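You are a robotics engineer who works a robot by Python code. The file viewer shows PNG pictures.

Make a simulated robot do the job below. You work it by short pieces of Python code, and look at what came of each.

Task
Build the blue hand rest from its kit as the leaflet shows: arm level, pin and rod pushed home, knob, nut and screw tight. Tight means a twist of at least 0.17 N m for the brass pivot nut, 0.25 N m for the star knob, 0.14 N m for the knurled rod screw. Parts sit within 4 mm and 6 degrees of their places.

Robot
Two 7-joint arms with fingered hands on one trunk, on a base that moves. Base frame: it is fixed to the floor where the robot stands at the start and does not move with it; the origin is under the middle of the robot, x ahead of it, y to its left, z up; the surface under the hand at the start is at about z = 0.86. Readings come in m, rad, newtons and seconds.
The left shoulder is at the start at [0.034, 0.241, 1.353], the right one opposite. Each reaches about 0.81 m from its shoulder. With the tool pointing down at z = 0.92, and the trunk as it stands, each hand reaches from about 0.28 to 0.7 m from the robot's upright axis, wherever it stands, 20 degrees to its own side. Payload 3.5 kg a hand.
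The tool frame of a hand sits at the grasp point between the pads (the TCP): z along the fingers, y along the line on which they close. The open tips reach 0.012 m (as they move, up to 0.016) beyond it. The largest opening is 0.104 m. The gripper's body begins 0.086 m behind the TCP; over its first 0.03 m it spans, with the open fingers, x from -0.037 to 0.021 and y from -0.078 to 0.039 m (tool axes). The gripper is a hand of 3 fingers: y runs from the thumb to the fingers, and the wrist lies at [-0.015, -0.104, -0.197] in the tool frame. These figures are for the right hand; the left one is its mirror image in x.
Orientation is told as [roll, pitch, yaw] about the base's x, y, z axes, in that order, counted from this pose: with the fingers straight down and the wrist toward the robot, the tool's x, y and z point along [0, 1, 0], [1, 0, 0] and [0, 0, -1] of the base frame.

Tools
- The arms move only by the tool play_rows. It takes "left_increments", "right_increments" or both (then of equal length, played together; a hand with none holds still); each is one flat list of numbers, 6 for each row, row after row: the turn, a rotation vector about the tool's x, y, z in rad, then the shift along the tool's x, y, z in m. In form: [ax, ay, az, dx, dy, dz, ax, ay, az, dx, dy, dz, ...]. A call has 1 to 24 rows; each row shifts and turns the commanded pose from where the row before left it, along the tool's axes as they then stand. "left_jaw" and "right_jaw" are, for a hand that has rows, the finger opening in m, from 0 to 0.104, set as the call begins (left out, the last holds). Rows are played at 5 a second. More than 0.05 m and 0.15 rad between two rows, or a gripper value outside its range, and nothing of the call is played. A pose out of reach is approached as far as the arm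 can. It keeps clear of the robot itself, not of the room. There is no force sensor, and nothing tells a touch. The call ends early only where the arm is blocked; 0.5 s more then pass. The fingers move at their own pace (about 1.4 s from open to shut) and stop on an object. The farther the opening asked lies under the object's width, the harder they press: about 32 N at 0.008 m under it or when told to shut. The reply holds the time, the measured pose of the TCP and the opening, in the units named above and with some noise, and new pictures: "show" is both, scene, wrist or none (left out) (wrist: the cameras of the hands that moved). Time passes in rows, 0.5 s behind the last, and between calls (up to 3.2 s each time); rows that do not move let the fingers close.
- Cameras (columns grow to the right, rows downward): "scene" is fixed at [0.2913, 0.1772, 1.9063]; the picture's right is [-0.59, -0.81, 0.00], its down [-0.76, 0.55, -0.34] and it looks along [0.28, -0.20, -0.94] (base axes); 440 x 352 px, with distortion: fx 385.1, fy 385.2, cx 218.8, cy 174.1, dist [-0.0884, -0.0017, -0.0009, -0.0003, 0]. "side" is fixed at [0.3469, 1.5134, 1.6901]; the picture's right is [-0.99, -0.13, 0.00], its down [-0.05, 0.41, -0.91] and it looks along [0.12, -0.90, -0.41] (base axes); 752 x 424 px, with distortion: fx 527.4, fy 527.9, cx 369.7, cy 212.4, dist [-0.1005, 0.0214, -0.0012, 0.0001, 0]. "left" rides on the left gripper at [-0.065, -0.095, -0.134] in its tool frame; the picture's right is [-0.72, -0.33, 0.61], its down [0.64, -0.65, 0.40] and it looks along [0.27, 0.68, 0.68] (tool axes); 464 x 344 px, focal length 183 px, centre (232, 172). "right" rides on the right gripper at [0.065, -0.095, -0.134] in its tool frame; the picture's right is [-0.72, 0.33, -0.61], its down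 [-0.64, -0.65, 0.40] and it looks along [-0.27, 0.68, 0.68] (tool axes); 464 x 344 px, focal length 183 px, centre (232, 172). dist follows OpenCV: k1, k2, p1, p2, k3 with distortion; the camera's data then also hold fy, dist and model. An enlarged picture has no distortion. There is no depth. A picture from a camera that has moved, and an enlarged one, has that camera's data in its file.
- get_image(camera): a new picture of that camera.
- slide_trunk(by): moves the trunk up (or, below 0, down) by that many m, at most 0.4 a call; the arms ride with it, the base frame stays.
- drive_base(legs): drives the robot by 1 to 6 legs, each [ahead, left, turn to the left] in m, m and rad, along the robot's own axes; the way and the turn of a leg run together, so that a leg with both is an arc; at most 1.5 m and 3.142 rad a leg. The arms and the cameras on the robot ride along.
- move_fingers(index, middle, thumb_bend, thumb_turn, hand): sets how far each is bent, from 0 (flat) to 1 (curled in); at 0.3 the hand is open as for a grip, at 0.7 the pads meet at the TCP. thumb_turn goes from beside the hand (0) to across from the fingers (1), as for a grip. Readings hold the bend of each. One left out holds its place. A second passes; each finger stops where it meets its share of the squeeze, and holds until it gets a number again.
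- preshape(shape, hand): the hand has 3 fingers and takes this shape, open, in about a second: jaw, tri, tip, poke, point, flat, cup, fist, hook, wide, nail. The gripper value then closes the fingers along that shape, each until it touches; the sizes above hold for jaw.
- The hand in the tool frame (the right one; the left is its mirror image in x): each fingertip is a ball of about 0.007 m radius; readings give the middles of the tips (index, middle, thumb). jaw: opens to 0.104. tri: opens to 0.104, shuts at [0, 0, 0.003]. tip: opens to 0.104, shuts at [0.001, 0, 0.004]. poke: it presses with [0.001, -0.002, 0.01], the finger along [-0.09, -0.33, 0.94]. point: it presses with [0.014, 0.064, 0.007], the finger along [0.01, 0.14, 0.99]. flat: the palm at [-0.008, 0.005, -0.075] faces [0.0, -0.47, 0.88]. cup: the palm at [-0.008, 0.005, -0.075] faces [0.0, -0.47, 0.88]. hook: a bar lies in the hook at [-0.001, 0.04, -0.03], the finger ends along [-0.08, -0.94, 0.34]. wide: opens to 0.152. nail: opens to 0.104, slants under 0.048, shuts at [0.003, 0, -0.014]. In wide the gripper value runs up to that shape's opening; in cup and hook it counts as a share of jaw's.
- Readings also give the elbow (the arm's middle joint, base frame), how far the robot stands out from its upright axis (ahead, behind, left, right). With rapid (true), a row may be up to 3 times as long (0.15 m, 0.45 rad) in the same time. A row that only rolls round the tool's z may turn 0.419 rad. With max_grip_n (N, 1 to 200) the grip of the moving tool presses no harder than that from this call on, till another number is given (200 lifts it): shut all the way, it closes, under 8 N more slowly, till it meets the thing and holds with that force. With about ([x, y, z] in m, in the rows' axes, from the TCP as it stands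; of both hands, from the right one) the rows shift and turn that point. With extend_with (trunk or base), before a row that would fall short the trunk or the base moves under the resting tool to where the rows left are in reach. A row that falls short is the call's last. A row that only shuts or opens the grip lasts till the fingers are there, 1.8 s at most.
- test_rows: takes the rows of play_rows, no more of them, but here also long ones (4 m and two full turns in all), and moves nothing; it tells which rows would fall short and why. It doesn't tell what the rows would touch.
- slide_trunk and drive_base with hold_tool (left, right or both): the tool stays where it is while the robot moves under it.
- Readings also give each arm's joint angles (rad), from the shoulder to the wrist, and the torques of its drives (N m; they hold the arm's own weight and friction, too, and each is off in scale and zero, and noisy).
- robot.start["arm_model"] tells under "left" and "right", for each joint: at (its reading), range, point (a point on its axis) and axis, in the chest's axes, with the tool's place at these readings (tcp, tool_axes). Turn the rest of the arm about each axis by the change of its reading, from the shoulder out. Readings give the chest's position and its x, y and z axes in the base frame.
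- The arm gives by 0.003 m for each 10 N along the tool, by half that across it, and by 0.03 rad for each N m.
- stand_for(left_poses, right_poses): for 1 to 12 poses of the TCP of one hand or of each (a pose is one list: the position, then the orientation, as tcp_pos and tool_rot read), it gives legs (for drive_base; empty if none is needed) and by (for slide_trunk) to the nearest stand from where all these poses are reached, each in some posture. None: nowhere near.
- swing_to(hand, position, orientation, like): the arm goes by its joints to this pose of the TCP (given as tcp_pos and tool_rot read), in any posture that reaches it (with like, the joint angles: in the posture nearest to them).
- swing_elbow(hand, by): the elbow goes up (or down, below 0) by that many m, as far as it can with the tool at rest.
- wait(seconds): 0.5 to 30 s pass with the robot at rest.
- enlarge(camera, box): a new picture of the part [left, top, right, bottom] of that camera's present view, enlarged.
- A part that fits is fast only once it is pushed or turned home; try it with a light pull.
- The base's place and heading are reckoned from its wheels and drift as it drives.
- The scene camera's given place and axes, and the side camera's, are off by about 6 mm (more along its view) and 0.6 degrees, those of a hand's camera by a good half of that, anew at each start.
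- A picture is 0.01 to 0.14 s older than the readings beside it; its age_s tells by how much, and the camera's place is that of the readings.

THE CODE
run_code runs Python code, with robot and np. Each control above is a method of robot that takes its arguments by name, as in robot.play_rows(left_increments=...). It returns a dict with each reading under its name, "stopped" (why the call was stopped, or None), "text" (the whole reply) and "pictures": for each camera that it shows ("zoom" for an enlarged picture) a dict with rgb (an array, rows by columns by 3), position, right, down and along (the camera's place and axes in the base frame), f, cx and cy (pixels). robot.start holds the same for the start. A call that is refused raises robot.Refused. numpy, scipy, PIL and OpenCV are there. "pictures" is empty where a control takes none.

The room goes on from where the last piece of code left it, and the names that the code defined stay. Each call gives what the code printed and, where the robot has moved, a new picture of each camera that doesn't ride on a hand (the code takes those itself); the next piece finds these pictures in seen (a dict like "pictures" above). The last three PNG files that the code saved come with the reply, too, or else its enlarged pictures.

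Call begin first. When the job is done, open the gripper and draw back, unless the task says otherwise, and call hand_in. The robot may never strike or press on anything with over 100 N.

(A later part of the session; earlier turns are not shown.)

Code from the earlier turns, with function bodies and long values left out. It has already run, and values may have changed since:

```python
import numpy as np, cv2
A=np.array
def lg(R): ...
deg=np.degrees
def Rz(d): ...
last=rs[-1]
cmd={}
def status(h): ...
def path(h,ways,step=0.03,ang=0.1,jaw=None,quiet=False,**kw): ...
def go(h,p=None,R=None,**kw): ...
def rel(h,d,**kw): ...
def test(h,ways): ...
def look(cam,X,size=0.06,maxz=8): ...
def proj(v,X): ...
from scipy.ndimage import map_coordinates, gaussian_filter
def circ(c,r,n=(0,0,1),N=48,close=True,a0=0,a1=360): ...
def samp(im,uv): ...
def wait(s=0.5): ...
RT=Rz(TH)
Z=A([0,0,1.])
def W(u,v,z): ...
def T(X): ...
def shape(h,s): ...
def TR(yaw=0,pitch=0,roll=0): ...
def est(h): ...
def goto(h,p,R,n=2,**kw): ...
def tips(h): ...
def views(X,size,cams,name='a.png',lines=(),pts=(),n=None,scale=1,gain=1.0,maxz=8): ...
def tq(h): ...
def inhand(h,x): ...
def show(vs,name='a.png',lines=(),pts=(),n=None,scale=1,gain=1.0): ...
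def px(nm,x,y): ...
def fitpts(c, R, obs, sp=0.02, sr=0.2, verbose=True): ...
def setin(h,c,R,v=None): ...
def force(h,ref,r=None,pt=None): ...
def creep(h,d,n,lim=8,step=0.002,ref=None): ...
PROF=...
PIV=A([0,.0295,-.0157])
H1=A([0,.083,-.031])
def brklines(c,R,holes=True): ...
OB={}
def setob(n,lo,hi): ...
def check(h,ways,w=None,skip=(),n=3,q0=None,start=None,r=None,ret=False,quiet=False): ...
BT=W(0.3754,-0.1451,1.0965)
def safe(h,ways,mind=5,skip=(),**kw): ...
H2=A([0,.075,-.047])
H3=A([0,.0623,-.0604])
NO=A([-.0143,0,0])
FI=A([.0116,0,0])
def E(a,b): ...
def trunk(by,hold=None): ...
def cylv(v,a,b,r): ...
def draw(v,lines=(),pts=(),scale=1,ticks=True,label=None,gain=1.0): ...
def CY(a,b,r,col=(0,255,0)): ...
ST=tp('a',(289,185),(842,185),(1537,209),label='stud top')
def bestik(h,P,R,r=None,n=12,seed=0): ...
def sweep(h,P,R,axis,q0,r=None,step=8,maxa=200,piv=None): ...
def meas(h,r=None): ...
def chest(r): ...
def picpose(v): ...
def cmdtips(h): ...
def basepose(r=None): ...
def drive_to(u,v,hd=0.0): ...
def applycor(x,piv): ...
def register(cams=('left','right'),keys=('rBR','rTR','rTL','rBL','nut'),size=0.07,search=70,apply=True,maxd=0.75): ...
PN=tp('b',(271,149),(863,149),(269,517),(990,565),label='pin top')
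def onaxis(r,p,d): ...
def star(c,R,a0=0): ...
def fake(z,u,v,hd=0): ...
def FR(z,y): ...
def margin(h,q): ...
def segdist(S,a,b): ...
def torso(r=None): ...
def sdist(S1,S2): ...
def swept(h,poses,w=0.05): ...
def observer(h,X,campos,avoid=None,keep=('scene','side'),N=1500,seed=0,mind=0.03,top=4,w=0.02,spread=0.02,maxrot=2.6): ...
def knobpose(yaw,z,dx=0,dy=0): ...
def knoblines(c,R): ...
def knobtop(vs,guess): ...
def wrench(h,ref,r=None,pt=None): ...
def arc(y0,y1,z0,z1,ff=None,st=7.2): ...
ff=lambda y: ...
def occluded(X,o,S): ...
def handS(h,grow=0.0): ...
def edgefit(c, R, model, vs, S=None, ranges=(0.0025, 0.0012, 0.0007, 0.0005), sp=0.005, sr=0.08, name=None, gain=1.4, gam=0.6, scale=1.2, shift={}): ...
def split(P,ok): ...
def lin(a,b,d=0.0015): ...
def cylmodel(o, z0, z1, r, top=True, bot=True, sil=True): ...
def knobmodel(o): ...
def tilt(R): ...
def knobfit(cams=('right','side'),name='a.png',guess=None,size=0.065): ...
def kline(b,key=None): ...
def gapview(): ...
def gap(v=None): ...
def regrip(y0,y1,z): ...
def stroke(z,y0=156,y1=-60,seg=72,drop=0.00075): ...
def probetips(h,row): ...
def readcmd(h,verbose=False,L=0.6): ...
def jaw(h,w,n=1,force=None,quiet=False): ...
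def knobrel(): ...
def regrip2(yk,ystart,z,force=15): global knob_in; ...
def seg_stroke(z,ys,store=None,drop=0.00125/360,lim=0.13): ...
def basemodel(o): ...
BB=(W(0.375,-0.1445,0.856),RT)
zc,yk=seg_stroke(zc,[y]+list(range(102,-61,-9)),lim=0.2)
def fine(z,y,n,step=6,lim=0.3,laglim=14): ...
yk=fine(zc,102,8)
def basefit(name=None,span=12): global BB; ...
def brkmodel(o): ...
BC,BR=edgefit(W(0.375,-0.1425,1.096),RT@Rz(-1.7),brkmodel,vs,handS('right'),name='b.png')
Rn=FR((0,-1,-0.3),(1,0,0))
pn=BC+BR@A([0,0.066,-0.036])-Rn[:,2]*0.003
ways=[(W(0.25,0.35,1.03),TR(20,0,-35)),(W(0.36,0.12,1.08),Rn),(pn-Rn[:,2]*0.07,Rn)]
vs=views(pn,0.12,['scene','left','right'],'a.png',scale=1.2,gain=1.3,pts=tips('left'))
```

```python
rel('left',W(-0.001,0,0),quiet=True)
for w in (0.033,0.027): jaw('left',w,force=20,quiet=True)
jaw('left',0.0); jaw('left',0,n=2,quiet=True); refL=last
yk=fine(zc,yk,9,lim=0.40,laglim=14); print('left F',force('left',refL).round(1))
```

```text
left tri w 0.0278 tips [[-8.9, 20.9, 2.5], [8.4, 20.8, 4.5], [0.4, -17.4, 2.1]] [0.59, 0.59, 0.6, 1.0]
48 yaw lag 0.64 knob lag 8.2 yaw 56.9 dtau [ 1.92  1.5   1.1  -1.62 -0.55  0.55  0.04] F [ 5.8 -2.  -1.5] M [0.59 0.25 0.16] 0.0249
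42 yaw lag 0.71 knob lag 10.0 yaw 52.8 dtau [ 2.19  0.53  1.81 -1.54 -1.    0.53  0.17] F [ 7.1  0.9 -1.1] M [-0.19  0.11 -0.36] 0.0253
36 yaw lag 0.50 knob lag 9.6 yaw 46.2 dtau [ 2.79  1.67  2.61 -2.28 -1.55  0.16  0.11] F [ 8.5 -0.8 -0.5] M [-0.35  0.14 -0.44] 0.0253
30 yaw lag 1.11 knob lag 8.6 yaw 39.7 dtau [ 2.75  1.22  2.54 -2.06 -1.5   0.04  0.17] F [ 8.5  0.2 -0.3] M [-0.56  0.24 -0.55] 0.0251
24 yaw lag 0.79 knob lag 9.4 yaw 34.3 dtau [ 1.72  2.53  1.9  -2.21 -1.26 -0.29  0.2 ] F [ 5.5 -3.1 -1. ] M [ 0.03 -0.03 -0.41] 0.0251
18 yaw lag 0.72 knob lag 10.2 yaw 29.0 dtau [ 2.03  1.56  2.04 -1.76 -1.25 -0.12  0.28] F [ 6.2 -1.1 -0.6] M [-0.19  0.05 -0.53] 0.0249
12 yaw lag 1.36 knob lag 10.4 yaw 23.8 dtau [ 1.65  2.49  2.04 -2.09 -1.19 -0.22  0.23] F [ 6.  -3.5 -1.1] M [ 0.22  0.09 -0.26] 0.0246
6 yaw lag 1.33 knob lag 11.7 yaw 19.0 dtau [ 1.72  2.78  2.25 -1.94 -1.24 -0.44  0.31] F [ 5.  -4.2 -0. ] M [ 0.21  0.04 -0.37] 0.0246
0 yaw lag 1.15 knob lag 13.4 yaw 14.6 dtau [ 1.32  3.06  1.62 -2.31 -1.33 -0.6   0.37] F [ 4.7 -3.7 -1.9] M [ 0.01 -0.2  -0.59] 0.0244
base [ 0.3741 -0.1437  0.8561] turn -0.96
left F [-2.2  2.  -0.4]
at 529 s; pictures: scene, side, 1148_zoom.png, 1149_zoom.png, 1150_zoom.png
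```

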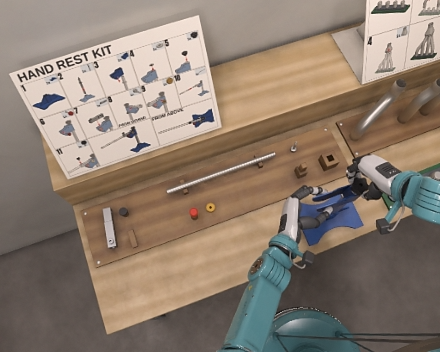

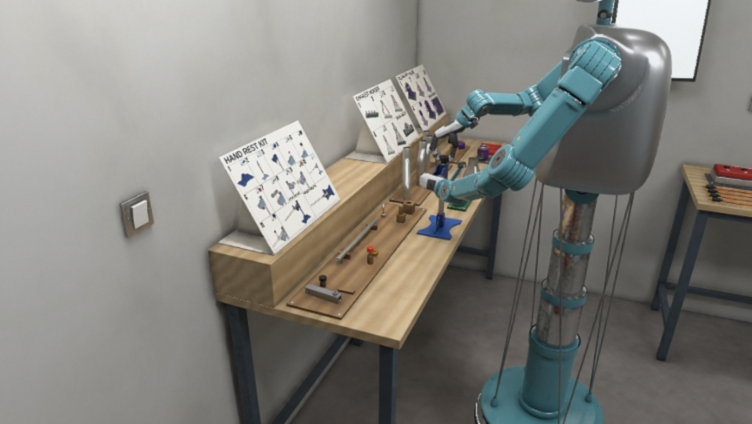

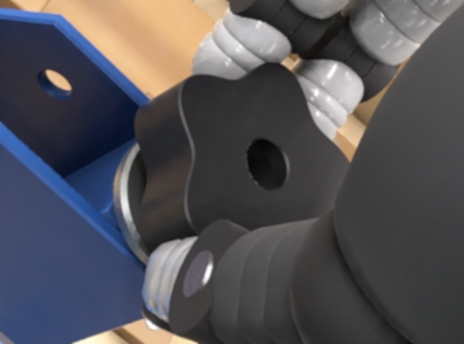

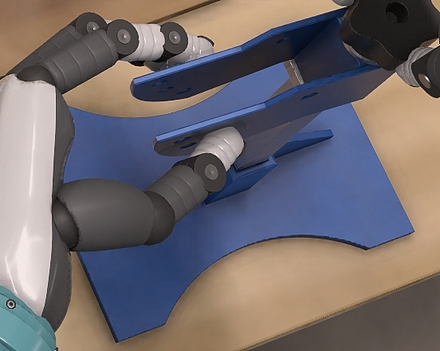

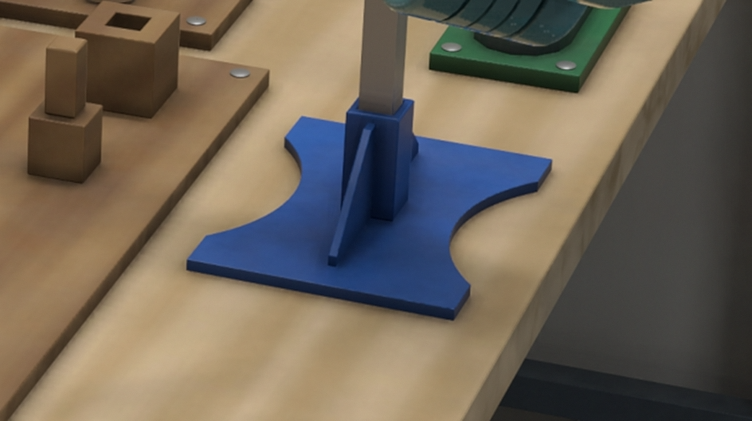

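```python
tq_loaded=last; kyaw0=knobrel()[2]
jaw('right',0.056); wait(); print('unloading dtau',(A(tq_loaded['right_joint torques'])-tq('right')).round(2),wrench('right',last,tq_loaded,pt=est('right')[0]))
rel('right',Z*0.06,step=0.015,quiet=True)
jaw('left',0.06); go('left',cmd['left'][0]-Rn[:,2]*0.06,quiet=True); wait()
vs={k:look(k,ST,0.06,14) for k in ('scene','right','left')}
KC,KR=edgefit(ST+Z*0.009,RT@Rz(kyaw0),knobmodel,vs,np.r_[handS('right'),handS('left')],name='a.png',ranges=(0.004,0.0025,0.0012,0.0007),gain=1.7); print(T(KC),kyaw0,deg(np.arctan2(*T(KR[:,0])[1::-1])),tilt(KR))
setob('knobtop',(.354,-.165,1.096),(.396,-.122,1.125)); basefit()
vs=views(BT+W(0,0.045,-0.035),0.1,['scene','right','left'],'b.png',scale=1.3,gain=1.4)
```

```text
right tri w 0.0554 tips [[8.2, 36.2, 4.3], [-9.3, 35.4, 3.9], [0.6, -36.6, 3.5]] [0.48, 0.49, 0.5, 1.0]
right cmd off record by mm [ 0.7 -0.6  0.8] deg [ 0.02  0.01 -0.01]
unloading dtau [ 0.51  2.2   1.02 -1.74 -1.03 -0.55  0.49] (array([ 2.3659, -2.3315, -2.0715]), array([-0.0446, -0.455 , -0.7495]))
left tri w 0.0576 tips [[-7.8, 36.3, 4.2], [8.9, 36.8, 4.1], [0.5, -37.8, 2.9]] [0.47, 0.47, 0.5, 1.0]
[ 0.3742 -0.1423  1.1237] 14.560432224429977 16.65871656669942 [-0.42  0.37]
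base [ 0.3741 -0.1436  0.8562] turn -0.93
at 535 s; pictures: scene, side, a.png, b.png
```

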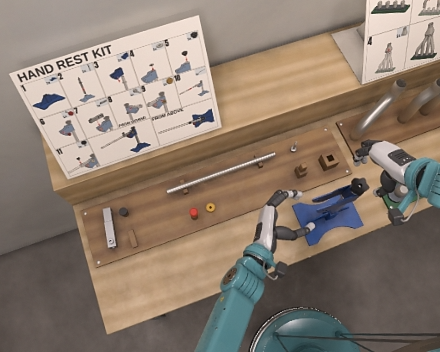

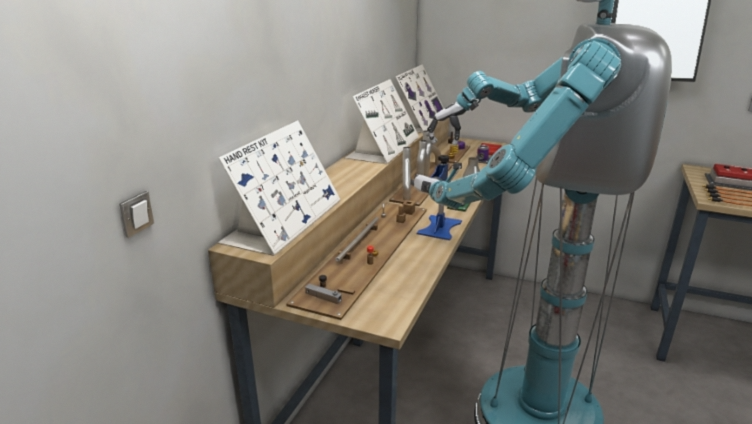

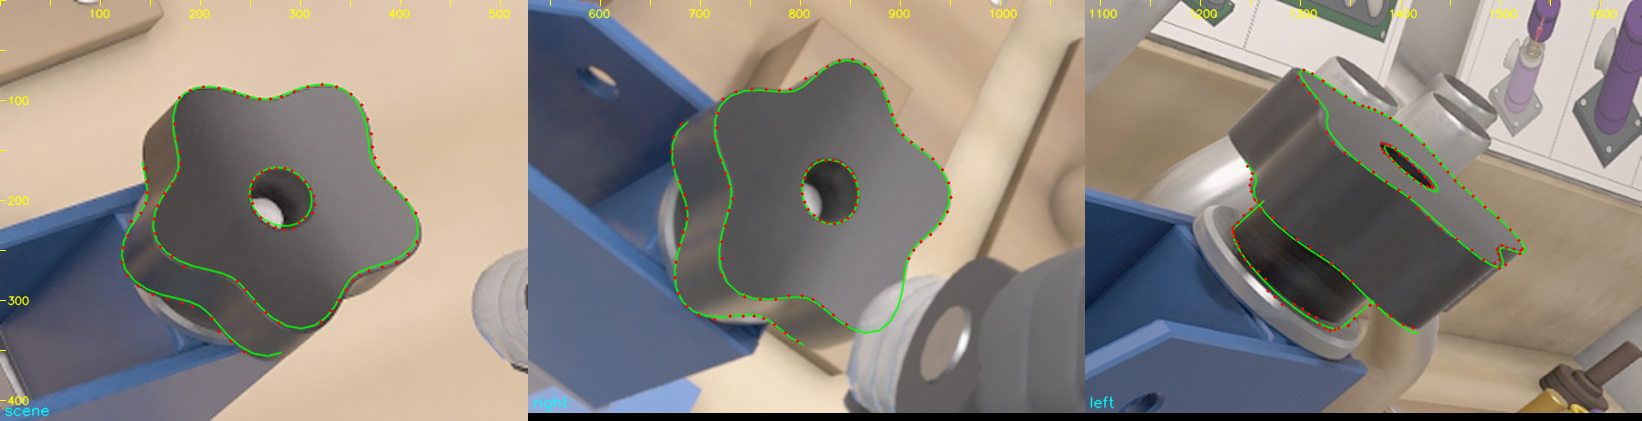

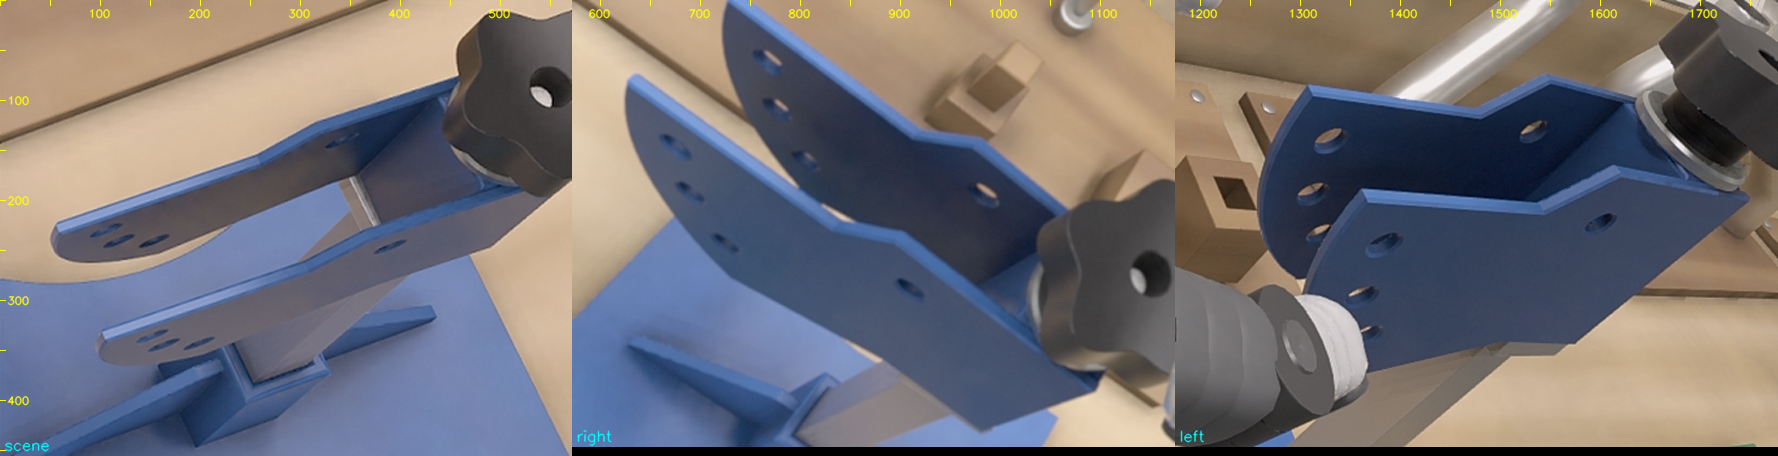

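```python
ob=[(H1+NO,px('b',153,336)),(H2+NO,px('b',163,346)),(H3+NO,px('b',198,344)),(PIV+NO,px('b',390,247)),(H1+FI,px('b',105,229)),(H3+FI,px('b',153,242)),(PIV+FI,px('b',342,140)),
(H1+NO,px('b',675,146)),(H2+NO,px('b',689,191)),(H3+NO,px('b',724,242)),(H1+FI,px('b',768,61)),(PIV+FI,px('b',985,195)),(PIV+NO,px('b',909,289)),
(H1+NO,px('b',1384,245)),(H2+NO,px('b',1361,295)),(H1+FI,px('b',1331,140)),(H2+FI,px('b',1312,194)),(PIV+FI,px('b',1533,131)),(PIV+NO,px('b',1600,222))]
BC,BR=fitpts(BT,RT,ob)
safe('left',[(W(0.36,0.12,1.10),Rn),(W(0.42,0.22,1.15),TR(0))],quiet=True)
safe('right',[(W(0.375,-0.145,1.22),TR(0)),(W(0.36,-0.33,1.24),TR(10))],quiet=True)
trunk(-0.12)
jaw('left',0.045)
Rq=TR(0); pp=W(0.5021,0.2107,0.9122)-Rq@A([0,-0.0012,0.0032])
safe('left',[(pp+Z*0.03,Rq)],quiet=True); goto('left',pp+Z*0.02,Rq); wait()
def pinmodel(o): return cylmodel(o,-0.0135,-0.0025,0.011,top=False,bot=False)+([circ([0,0,0],0.0085,N=32)] if o[2]>0 else [])+cylmodel(o,-0.0137,-0.0025,0.011,sil=False,top=False)
vs=views(PN,0.07,['scene','left','side'],'a.png',scale=1.2,pts=tips('left'),lines=[circ(PN,0.0085),CY(PN-Z*0.0025,PN-Z*0.0137,0.011)])
```

```text
fit at [ 0.3747 -0.1428  1.0956] moved mm [-0.7  2.3 -0.9] turned deg [ 1.29  0.65 -2.59] res [[-0.6, -0.8], [0.1, -1.0], [-0.2, -0.6], [-0.2, -1.0], [-0.1, -0.4], [-0.1, -0.5], [-0.4, -0.5], [-0.1, -0.3], [-0.0, -0.0], [-0.4, 0.2], [-0.3, -0.1], [-0.5, 0.0], [0.1, -0.0], [0.3, 0.2], [0.7, 0.6], [0.1, 0.6], [0.6, 0.4], [0.5, 0.7], [0.3, 0.7]]
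clear [(41, ('fingers', 'nose'), '1/18'), (96, ('fingers', 'brk'), '1/18'), (114, ('fingers', 'knobtop'), '1/18')] ik err 0.0 q [ 1.79  0.68 -2.45  1.78  0.65 -0.67  1.74]
clear [(58, ('fingers', 'knobtop'), '1/13'), (71, ('fingers', 'posttop'), '1/13'), (86, ('fingers', 'brk'), '1/13')] ik err 0.0 q [ 0.6   1.13 -0.65  2.07  0.89 -1.19  0.6 ]
chest [-0.0788, -0.0035, 1.3883]
left tri w 0.0412 tips [[-7.7, 26.9, 4.0], [9.0, 27.8, 3.3], [-0.2, -26.4, 2.8]] [0.54, 0.55, 0.55, 1.0]
clear [(21, ('fingers', 'pin'), '6/6'), (64, ('fingers', 'nut'), '6/6'), (65, ('fingers', 'cradle1'), '6/6')] ik err 0.0 q [ 0.96  0.56 -1.3   1.16  0.61 -0.79  0.86]
left at [0.5035 0.2097 0.9362] off mm [ 0.2 -1.   0.8] deg [-0.3  -0.29  0.1 ] q [ 0.94  0.54 -1.28  1.13  0.59 -0.77  0.86]
at 548 s; pictures: scene, side, a.png
```

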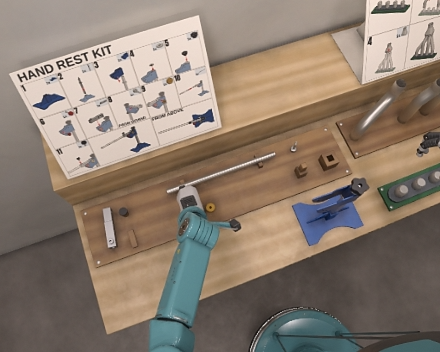

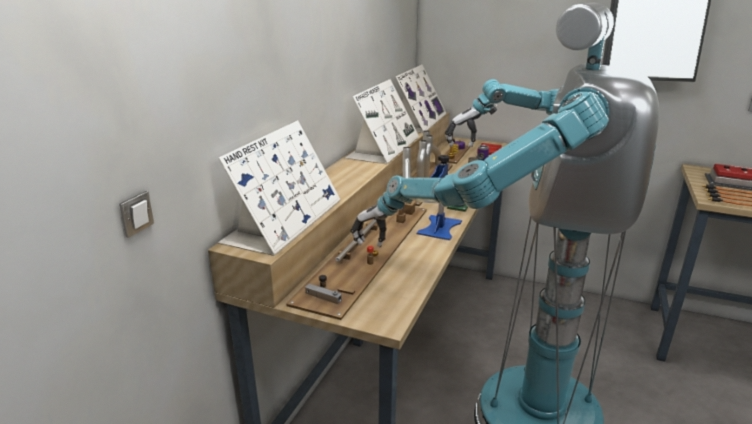

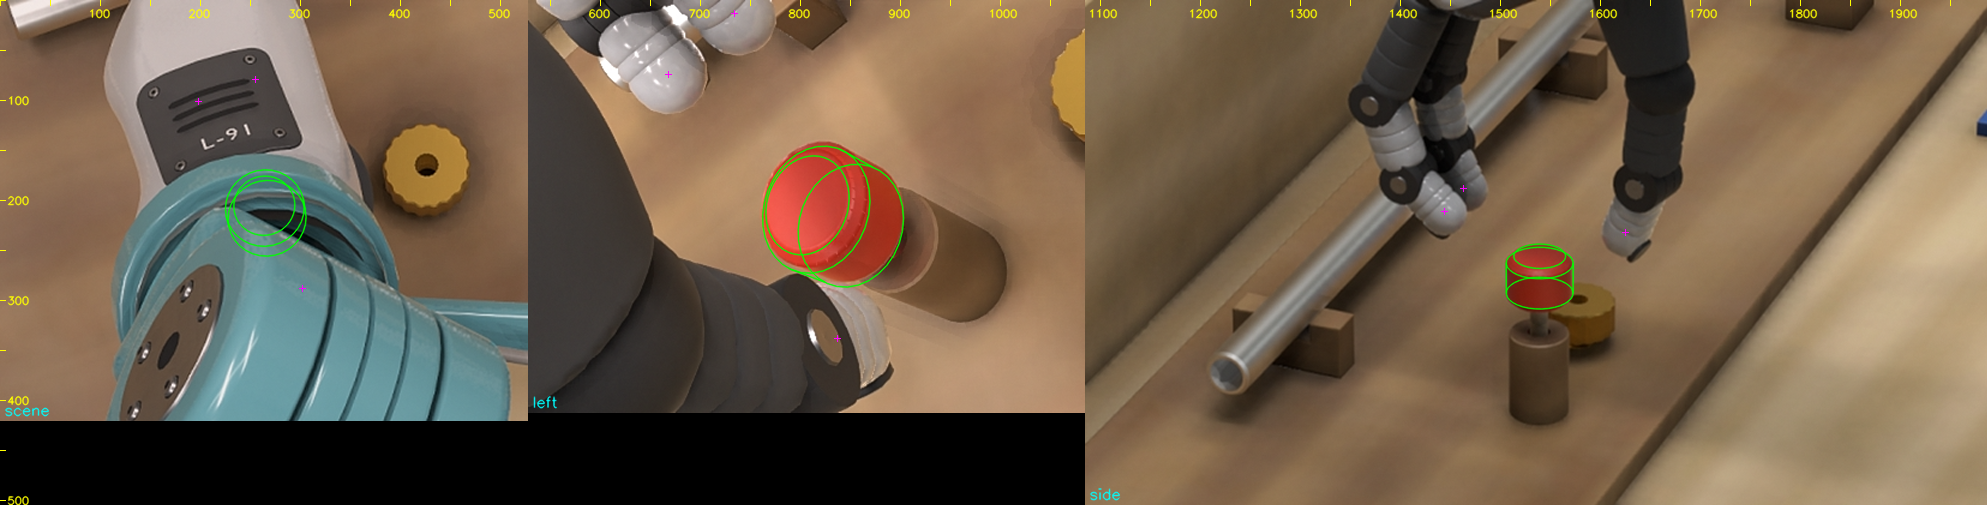

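```python
goto('left',pp+W(0.0003,0.0003,-0.0008),Rq,step=0.005)
for w in (0.03,0.024,0.018): jaw('left',w,force=12,quiet=True)
jaw('left',0.0); jaw('left',0,n=2); print([T(t-PN).round(4) for t in tips('left')])
pin_in=setin('left',PN,RT)
rel('left',Z*0.002,quiet=True); creep('left',Z*0.012,4,lim=12,step=0.004); wait()
c,R=inhand('left',pin_in)
def pinlines(c,R): return [circ(c,0.0085,R[:,2]),CY(c-R[:,2]*0.0025,c-R[:,2]*0.0137,0.011),CY(c-R[:,2]*0.0155,c-R[:,2]*0.058,0.003)]
vs=views(c-Z*0.028,0.08,['left','side'],'a.png',scale=1.4,maxz=12,gain=1.2); show(vs,'b.png',scale=1.4,lines=pinlines(c,R))
```

```text
left at [0.5024 0.2108 0.9136] off mm [-1.2 -0.2 -1. ] deg [-0.05  0.21 -0.47] q [ 0.92  0.5  -1.28  1.04  0.6  -0.71  0.82]
left tri w 0.0171 tips [[-8.6, 17.0, 3.4], [8.8, 15.0, 4.1], [-0.5, -14.2, 2.3]] [0.63, 0.64, 0.64, 1.0]
left tri w 0.0165 tips [[-8.3, 16.5, 4.6], [8.8, 15.0, 4.1], [-1.4, -14.3, 3.0]] [0.63, 0.64, 0.64, 1.0]
[array([ 0.017 , -0.0081, -0.0089]), array([ 0.0156,  0.009 , -0.0084]), array([-0.0137, -0.001 , -0.0072])]
[0.5026 0.2106 0.9287] lag [-0.7 -1.2 -0.3] F [ 2.1 -0.5 -2.4] w 0.0168
[0.5041 0.2115 0.9417] lag [ 0.8 -0.3  0.8] F [ 1.5 -0.1 -1.5] w 0.0167
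[0.5039 0.2111 0.9534] lag [ 0.6 -0.7  0.5] F [ 0.5  0.1 -0.7] w 0.0133
[0.5022 0.2113 0.9648] lag [-1.1 -0.5 -0.1] F [ 1.5  0.2 -1.4] w 0.0132
at 560 s; pictures: scene, side, a.png, b.png
```

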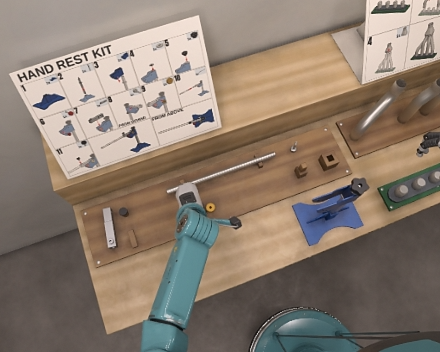

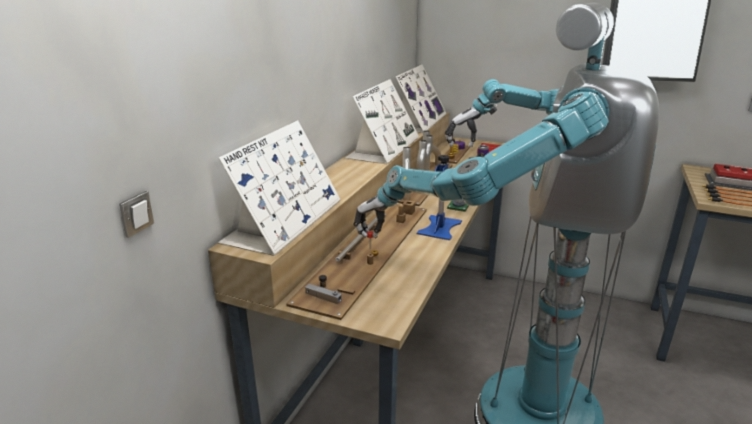

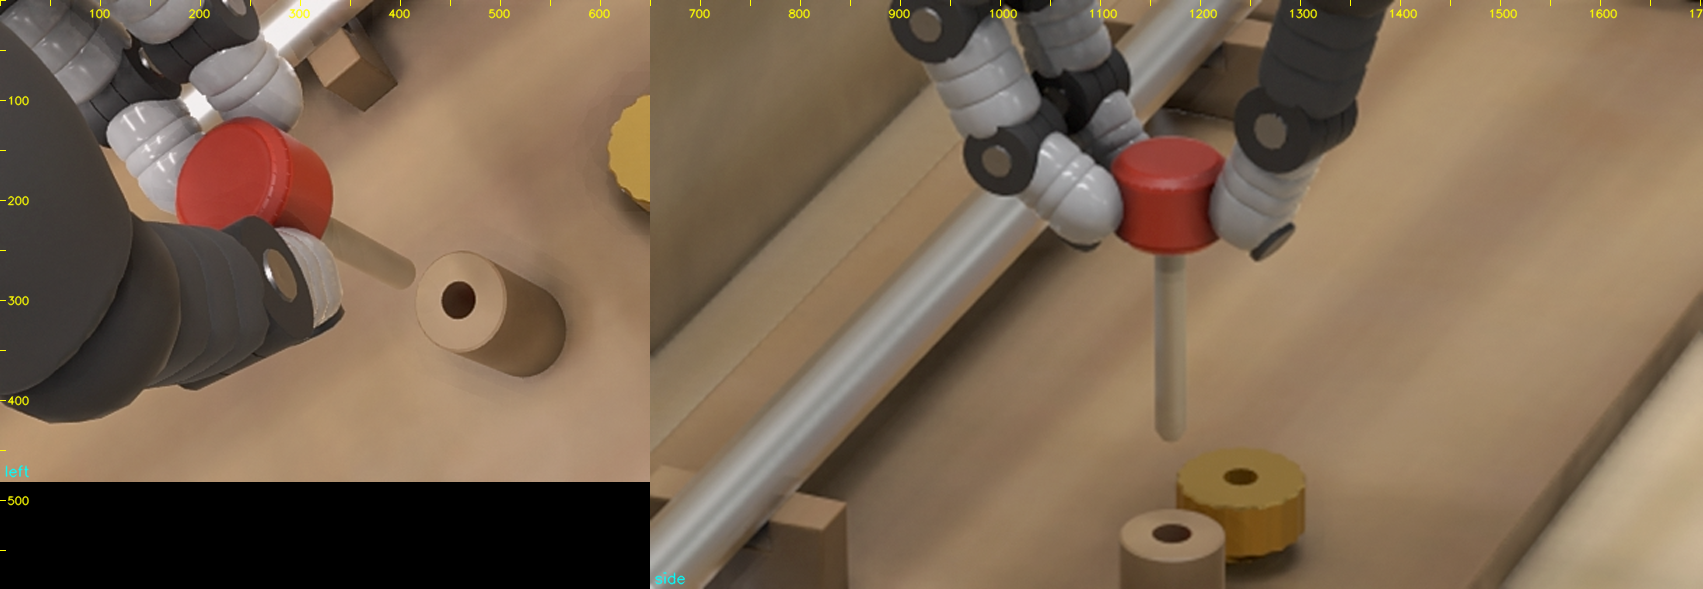

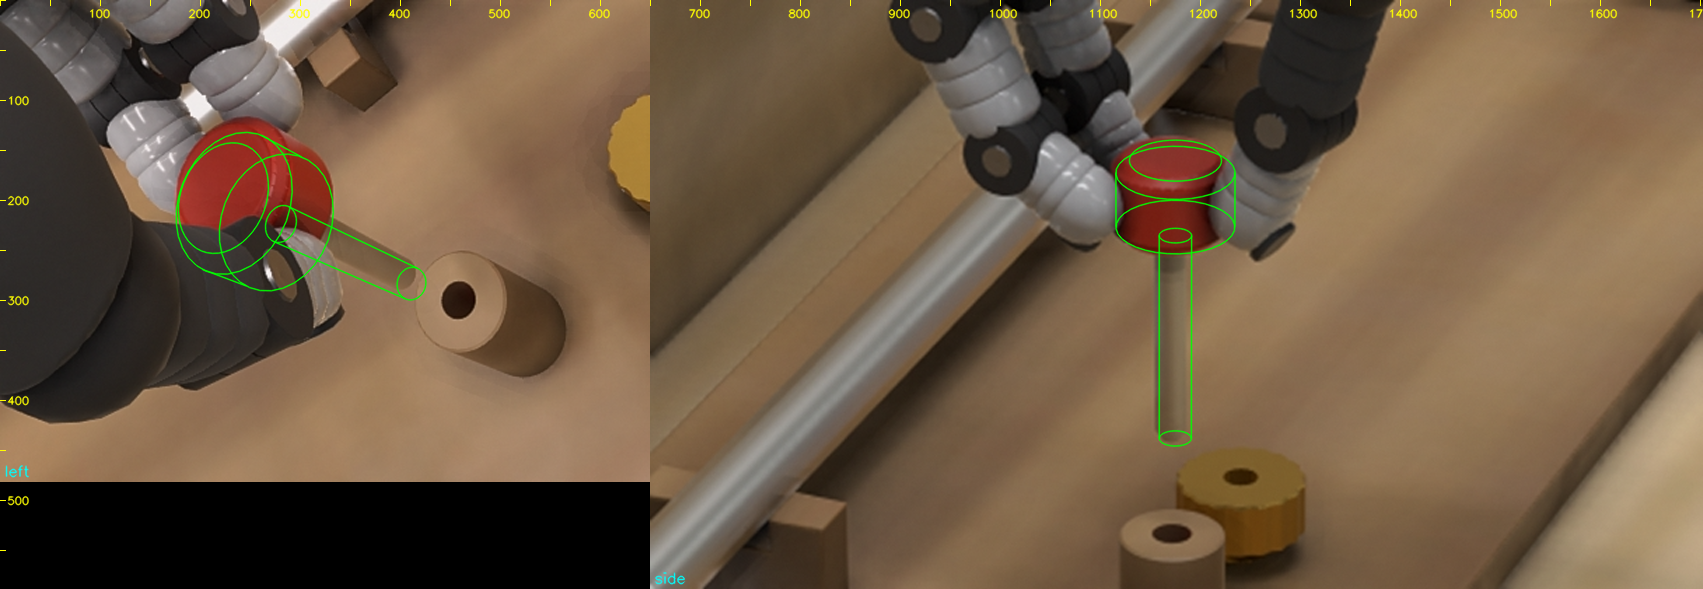

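```python
import inspect
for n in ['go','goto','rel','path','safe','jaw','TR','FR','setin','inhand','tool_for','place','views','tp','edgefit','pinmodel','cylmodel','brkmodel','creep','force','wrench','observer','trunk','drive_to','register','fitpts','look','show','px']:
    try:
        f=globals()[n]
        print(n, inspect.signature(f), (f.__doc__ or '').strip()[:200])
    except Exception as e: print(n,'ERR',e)
print(status())
print(pin_in)
print(OB.keys() if hasattr(OB,'keys') else OB)
```

```text
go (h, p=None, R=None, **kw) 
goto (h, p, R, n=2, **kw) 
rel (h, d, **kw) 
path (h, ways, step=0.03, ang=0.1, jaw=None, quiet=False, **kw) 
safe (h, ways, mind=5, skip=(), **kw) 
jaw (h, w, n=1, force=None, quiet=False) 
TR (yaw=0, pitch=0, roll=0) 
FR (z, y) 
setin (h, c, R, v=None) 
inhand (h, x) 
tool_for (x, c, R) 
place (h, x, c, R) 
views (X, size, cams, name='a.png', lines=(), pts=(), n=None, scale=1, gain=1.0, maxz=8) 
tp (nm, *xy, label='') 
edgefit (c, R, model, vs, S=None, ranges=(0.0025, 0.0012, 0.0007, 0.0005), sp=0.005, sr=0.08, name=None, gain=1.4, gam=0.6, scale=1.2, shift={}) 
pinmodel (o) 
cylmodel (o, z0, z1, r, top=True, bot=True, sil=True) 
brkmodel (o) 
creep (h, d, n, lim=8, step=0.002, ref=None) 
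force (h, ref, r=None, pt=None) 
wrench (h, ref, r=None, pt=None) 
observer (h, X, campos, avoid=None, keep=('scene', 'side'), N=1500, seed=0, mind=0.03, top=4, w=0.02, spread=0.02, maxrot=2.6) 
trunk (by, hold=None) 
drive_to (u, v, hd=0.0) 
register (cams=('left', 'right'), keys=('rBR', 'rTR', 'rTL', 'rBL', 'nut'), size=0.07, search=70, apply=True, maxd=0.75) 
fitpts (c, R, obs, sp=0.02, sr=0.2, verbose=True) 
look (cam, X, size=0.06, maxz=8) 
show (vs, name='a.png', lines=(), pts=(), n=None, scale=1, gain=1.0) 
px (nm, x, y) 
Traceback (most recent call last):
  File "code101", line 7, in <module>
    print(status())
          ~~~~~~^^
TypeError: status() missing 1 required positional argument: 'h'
at 560 s; pictures: none, as the robot has not moved
```

```python
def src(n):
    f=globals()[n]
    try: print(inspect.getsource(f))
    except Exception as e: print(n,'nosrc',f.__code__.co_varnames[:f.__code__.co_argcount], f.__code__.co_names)
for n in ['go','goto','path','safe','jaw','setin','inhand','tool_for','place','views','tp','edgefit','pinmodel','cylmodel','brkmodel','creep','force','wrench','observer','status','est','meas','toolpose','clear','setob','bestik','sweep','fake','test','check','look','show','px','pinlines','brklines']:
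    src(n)
```

```text
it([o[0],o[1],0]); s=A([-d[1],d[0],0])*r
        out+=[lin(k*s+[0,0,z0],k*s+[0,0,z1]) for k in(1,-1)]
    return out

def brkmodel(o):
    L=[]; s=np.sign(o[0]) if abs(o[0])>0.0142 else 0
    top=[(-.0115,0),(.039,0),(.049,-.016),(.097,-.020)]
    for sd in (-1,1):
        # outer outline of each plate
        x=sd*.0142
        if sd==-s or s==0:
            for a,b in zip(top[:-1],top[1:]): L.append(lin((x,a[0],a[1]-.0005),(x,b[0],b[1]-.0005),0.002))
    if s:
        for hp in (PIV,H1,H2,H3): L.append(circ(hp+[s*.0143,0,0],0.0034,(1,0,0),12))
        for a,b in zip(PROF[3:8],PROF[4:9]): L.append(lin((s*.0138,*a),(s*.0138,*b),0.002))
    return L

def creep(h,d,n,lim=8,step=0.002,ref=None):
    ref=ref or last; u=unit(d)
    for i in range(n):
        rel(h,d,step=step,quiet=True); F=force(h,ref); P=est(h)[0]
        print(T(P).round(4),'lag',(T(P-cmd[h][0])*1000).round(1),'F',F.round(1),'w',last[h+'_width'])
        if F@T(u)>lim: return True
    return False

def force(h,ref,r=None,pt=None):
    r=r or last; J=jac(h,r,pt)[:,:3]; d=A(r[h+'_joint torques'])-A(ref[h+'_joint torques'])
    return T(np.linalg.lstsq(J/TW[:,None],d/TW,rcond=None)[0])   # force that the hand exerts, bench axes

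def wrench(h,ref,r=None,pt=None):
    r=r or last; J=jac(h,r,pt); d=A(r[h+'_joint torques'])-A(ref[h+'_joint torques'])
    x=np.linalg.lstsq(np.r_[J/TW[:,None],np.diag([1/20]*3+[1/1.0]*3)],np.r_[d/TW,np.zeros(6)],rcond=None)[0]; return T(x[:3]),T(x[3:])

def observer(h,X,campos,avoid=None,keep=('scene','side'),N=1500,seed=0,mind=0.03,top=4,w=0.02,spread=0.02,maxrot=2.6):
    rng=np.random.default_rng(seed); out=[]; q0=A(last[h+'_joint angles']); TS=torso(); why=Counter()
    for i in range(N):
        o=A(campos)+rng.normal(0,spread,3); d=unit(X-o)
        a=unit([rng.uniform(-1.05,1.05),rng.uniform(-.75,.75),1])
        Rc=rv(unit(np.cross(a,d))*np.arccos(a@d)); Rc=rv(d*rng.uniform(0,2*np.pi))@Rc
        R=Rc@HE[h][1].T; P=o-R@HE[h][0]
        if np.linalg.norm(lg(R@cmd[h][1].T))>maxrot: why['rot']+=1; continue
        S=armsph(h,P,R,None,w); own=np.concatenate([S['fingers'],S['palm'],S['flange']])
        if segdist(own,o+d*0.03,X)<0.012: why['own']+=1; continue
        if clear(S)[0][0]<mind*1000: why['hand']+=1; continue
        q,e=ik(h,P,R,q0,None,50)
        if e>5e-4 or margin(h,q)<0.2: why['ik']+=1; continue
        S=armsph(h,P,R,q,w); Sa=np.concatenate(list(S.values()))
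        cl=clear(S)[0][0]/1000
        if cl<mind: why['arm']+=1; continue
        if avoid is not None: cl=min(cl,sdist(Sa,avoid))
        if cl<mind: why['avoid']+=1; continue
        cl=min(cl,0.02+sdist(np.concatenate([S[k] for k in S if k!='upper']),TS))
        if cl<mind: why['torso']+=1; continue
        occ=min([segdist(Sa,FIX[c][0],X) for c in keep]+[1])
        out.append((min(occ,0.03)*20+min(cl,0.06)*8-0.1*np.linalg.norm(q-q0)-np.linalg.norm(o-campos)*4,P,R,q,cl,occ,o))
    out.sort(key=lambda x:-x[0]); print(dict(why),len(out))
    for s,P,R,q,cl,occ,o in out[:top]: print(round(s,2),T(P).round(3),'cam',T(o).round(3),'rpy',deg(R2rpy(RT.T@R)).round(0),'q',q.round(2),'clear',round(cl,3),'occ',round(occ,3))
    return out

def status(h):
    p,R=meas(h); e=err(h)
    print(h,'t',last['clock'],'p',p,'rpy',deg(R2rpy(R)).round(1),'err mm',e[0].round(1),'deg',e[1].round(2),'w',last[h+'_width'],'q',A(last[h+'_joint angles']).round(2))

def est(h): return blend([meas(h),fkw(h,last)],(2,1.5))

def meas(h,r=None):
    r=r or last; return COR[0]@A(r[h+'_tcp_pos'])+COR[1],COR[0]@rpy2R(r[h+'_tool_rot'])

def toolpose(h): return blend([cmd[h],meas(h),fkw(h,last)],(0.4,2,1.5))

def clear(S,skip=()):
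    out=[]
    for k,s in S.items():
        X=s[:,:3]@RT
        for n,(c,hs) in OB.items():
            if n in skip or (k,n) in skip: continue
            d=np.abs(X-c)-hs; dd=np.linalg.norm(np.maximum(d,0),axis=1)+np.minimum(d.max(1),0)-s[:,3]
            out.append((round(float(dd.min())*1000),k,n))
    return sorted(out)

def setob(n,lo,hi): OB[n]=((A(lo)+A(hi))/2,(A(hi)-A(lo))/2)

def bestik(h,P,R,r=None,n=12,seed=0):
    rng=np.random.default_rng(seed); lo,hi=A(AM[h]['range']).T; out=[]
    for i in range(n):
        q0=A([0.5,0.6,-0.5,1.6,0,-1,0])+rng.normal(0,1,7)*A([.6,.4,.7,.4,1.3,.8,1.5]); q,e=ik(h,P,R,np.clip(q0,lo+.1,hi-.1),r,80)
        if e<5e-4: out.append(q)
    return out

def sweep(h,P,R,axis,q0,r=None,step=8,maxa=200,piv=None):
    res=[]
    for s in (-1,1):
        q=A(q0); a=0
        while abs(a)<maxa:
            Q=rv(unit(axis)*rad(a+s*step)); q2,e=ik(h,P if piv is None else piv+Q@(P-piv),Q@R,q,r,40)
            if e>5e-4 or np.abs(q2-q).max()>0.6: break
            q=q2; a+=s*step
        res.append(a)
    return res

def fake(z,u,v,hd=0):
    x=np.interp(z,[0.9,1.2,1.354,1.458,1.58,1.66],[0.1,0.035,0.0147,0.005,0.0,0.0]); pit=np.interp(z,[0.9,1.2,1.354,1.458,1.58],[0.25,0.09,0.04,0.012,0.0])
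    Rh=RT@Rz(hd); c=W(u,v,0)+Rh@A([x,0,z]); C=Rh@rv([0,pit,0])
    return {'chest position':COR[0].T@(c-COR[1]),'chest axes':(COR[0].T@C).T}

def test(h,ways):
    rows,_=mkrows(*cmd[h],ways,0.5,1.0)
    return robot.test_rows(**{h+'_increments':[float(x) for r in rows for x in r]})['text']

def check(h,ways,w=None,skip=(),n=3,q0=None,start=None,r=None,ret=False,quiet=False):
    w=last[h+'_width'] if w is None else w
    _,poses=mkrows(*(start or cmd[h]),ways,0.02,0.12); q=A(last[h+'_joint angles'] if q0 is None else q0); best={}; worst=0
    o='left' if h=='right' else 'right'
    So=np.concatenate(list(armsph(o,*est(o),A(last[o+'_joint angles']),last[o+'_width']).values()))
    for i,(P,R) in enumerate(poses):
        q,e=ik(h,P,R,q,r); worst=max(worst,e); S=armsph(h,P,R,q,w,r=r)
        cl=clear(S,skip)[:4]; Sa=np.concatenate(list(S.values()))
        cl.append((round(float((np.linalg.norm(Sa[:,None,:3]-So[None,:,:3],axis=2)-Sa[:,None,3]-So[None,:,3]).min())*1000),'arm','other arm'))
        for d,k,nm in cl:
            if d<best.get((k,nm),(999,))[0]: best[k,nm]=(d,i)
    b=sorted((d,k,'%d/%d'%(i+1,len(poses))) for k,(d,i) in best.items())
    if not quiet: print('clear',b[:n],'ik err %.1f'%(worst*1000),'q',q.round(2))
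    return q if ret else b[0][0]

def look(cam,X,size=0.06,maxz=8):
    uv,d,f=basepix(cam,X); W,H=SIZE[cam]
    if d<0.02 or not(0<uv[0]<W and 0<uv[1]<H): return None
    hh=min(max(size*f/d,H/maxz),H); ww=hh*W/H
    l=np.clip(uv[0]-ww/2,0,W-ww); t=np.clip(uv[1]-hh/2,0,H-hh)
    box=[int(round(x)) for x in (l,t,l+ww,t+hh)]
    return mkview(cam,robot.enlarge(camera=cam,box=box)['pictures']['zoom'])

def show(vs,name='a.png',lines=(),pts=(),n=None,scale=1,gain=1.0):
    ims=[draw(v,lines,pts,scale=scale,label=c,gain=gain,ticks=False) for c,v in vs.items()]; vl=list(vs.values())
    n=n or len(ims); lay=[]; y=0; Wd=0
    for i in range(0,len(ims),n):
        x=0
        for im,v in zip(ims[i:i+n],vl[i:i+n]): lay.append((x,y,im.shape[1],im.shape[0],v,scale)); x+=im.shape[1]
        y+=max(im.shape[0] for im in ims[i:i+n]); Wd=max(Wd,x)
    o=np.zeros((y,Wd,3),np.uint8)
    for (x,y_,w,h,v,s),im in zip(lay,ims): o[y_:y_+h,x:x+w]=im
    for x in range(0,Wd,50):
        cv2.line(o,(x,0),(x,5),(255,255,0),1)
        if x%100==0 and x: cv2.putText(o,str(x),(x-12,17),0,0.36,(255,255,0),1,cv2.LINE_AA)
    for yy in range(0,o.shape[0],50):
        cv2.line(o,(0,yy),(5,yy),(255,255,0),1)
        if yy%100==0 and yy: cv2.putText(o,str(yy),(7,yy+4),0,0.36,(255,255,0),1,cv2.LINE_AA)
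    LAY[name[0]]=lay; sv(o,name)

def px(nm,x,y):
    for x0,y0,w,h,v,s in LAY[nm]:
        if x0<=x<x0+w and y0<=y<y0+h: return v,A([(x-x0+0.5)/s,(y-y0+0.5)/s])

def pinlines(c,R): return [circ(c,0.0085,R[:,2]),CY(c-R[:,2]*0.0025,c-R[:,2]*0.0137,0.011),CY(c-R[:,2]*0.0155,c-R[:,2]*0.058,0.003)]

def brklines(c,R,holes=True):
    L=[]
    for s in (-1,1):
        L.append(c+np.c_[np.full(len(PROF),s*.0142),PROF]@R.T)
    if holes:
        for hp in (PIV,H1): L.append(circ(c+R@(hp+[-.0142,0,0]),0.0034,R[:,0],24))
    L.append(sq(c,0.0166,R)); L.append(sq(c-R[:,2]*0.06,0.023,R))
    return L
at 560 s; pictures: none, as the robot has not moved
```

```python
status('left'); status('right')
for k,(c,hs) in OB.items(): print(k,(c-hs).round(3),(c+hs).round(3))
print(pin_in); print(PROF); print(BC,T(BC),BR); print(PIV,H1,H2,H3)
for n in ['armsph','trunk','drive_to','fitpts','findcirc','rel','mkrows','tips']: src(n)
```

```text
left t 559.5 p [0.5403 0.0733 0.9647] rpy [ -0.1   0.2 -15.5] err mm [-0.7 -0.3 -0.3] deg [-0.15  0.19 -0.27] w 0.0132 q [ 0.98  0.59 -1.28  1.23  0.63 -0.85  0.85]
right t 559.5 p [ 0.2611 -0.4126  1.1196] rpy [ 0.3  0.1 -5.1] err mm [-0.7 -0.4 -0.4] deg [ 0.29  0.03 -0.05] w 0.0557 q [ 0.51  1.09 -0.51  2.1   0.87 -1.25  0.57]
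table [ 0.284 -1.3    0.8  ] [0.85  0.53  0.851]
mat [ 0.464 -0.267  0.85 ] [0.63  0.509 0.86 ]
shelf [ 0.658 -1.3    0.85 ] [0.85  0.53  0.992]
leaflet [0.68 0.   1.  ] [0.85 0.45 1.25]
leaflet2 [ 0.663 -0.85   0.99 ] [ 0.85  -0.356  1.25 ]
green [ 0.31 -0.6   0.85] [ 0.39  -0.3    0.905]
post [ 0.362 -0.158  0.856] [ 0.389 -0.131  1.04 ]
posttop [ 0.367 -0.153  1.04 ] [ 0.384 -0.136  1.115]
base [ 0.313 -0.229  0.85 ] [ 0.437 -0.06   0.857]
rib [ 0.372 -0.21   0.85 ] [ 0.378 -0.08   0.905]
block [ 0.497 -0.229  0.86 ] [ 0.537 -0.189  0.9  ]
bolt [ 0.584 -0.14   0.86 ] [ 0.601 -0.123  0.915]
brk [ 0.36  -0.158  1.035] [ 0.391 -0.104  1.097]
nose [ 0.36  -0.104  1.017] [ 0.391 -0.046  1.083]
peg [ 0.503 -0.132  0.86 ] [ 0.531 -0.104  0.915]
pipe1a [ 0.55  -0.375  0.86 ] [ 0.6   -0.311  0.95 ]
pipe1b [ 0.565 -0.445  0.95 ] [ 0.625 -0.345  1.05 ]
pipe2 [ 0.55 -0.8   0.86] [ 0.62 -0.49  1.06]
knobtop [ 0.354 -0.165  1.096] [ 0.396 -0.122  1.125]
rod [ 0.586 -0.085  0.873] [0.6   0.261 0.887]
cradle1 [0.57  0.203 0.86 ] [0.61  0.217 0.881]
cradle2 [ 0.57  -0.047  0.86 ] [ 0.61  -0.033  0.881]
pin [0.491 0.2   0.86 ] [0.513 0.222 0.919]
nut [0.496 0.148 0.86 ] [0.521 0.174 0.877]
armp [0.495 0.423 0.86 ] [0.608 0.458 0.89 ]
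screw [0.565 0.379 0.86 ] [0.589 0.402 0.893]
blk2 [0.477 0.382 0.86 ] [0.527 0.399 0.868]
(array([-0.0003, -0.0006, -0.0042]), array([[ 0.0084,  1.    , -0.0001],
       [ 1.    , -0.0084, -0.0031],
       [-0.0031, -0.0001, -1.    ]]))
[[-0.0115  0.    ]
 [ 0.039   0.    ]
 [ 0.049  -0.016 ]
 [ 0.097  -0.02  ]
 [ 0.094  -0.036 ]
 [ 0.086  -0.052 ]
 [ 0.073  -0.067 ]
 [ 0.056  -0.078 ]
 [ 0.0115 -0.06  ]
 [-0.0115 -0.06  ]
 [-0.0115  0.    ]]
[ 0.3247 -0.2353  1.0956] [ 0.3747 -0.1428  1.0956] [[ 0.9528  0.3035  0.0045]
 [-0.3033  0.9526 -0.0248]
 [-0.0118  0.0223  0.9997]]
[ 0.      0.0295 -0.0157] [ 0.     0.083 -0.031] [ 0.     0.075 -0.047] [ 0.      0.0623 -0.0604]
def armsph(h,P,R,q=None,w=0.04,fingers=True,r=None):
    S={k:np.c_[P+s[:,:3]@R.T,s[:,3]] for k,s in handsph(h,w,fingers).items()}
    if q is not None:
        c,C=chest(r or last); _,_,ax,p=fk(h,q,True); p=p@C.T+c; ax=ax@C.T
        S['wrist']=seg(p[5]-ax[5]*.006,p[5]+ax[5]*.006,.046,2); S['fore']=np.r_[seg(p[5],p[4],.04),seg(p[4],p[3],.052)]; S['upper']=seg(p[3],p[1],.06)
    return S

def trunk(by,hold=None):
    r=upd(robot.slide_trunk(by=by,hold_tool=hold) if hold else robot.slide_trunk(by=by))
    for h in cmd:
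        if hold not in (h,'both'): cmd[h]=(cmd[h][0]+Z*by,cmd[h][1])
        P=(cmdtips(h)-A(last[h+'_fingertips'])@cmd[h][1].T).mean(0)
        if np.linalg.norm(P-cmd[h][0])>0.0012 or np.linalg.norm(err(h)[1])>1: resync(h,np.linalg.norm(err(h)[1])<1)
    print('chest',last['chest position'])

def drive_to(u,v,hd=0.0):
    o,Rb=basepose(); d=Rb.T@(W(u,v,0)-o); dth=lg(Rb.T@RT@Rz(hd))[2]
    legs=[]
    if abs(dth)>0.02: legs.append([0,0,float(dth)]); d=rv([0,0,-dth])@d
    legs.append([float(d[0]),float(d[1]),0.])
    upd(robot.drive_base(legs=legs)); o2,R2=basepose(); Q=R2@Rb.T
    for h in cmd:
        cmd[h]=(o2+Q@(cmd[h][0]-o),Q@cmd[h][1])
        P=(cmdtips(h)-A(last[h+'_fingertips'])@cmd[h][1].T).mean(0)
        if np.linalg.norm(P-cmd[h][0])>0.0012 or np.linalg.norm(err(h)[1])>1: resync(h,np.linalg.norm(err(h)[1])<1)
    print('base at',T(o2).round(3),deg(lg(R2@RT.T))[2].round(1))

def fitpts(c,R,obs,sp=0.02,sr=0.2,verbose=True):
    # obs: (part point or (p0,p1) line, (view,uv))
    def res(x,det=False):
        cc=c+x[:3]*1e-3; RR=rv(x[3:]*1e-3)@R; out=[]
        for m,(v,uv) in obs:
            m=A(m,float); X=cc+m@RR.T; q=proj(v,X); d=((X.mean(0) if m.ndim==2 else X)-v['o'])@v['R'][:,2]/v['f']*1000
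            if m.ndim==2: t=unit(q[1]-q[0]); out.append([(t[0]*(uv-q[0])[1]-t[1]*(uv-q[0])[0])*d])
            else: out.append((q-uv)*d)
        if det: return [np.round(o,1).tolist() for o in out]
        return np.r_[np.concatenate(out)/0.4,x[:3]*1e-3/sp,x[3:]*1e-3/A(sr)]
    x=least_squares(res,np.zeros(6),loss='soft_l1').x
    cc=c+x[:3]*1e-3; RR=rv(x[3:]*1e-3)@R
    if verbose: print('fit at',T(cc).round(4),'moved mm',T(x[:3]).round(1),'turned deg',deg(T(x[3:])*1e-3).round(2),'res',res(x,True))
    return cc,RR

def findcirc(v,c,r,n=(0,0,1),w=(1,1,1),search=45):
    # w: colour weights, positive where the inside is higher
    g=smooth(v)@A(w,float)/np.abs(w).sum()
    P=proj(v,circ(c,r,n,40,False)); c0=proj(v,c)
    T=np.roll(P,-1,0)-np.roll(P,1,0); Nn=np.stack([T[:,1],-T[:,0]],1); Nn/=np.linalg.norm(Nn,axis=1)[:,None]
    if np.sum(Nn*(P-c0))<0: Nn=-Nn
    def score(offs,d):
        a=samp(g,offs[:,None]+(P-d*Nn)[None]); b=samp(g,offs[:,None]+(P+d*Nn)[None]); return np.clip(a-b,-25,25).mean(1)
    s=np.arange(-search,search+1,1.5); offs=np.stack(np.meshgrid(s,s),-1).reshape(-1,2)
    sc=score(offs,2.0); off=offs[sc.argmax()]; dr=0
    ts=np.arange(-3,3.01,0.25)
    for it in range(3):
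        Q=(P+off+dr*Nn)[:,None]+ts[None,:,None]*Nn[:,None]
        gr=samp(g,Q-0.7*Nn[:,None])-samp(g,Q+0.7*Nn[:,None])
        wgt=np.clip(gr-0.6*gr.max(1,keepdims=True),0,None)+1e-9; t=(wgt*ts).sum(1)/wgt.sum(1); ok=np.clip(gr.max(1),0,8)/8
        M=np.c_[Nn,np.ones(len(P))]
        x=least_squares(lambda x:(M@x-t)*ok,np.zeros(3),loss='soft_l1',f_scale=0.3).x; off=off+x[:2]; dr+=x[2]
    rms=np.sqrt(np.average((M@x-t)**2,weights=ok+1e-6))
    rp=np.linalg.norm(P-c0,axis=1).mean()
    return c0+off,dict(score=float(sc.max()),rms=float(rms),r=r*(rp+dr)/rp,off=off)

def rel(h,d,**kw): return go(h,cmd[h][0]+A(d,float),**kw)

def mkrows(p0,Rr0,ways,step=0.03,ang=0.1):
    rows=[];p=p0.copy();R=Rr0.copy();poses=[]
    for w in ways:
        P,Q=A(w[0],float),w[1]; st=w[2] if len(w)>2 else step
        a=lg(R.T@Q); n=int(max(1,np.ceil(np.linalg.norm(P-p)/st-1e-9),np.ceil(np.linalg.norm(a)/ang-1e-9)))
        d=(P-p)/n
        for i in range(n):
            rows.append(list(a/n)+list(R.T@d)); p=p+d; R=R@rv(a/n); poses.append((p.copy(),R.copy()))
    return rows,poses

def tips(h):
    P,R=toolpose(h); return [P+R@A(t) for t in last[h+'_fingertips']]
at 560 s; pictures: none, as the robot has not moved
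```

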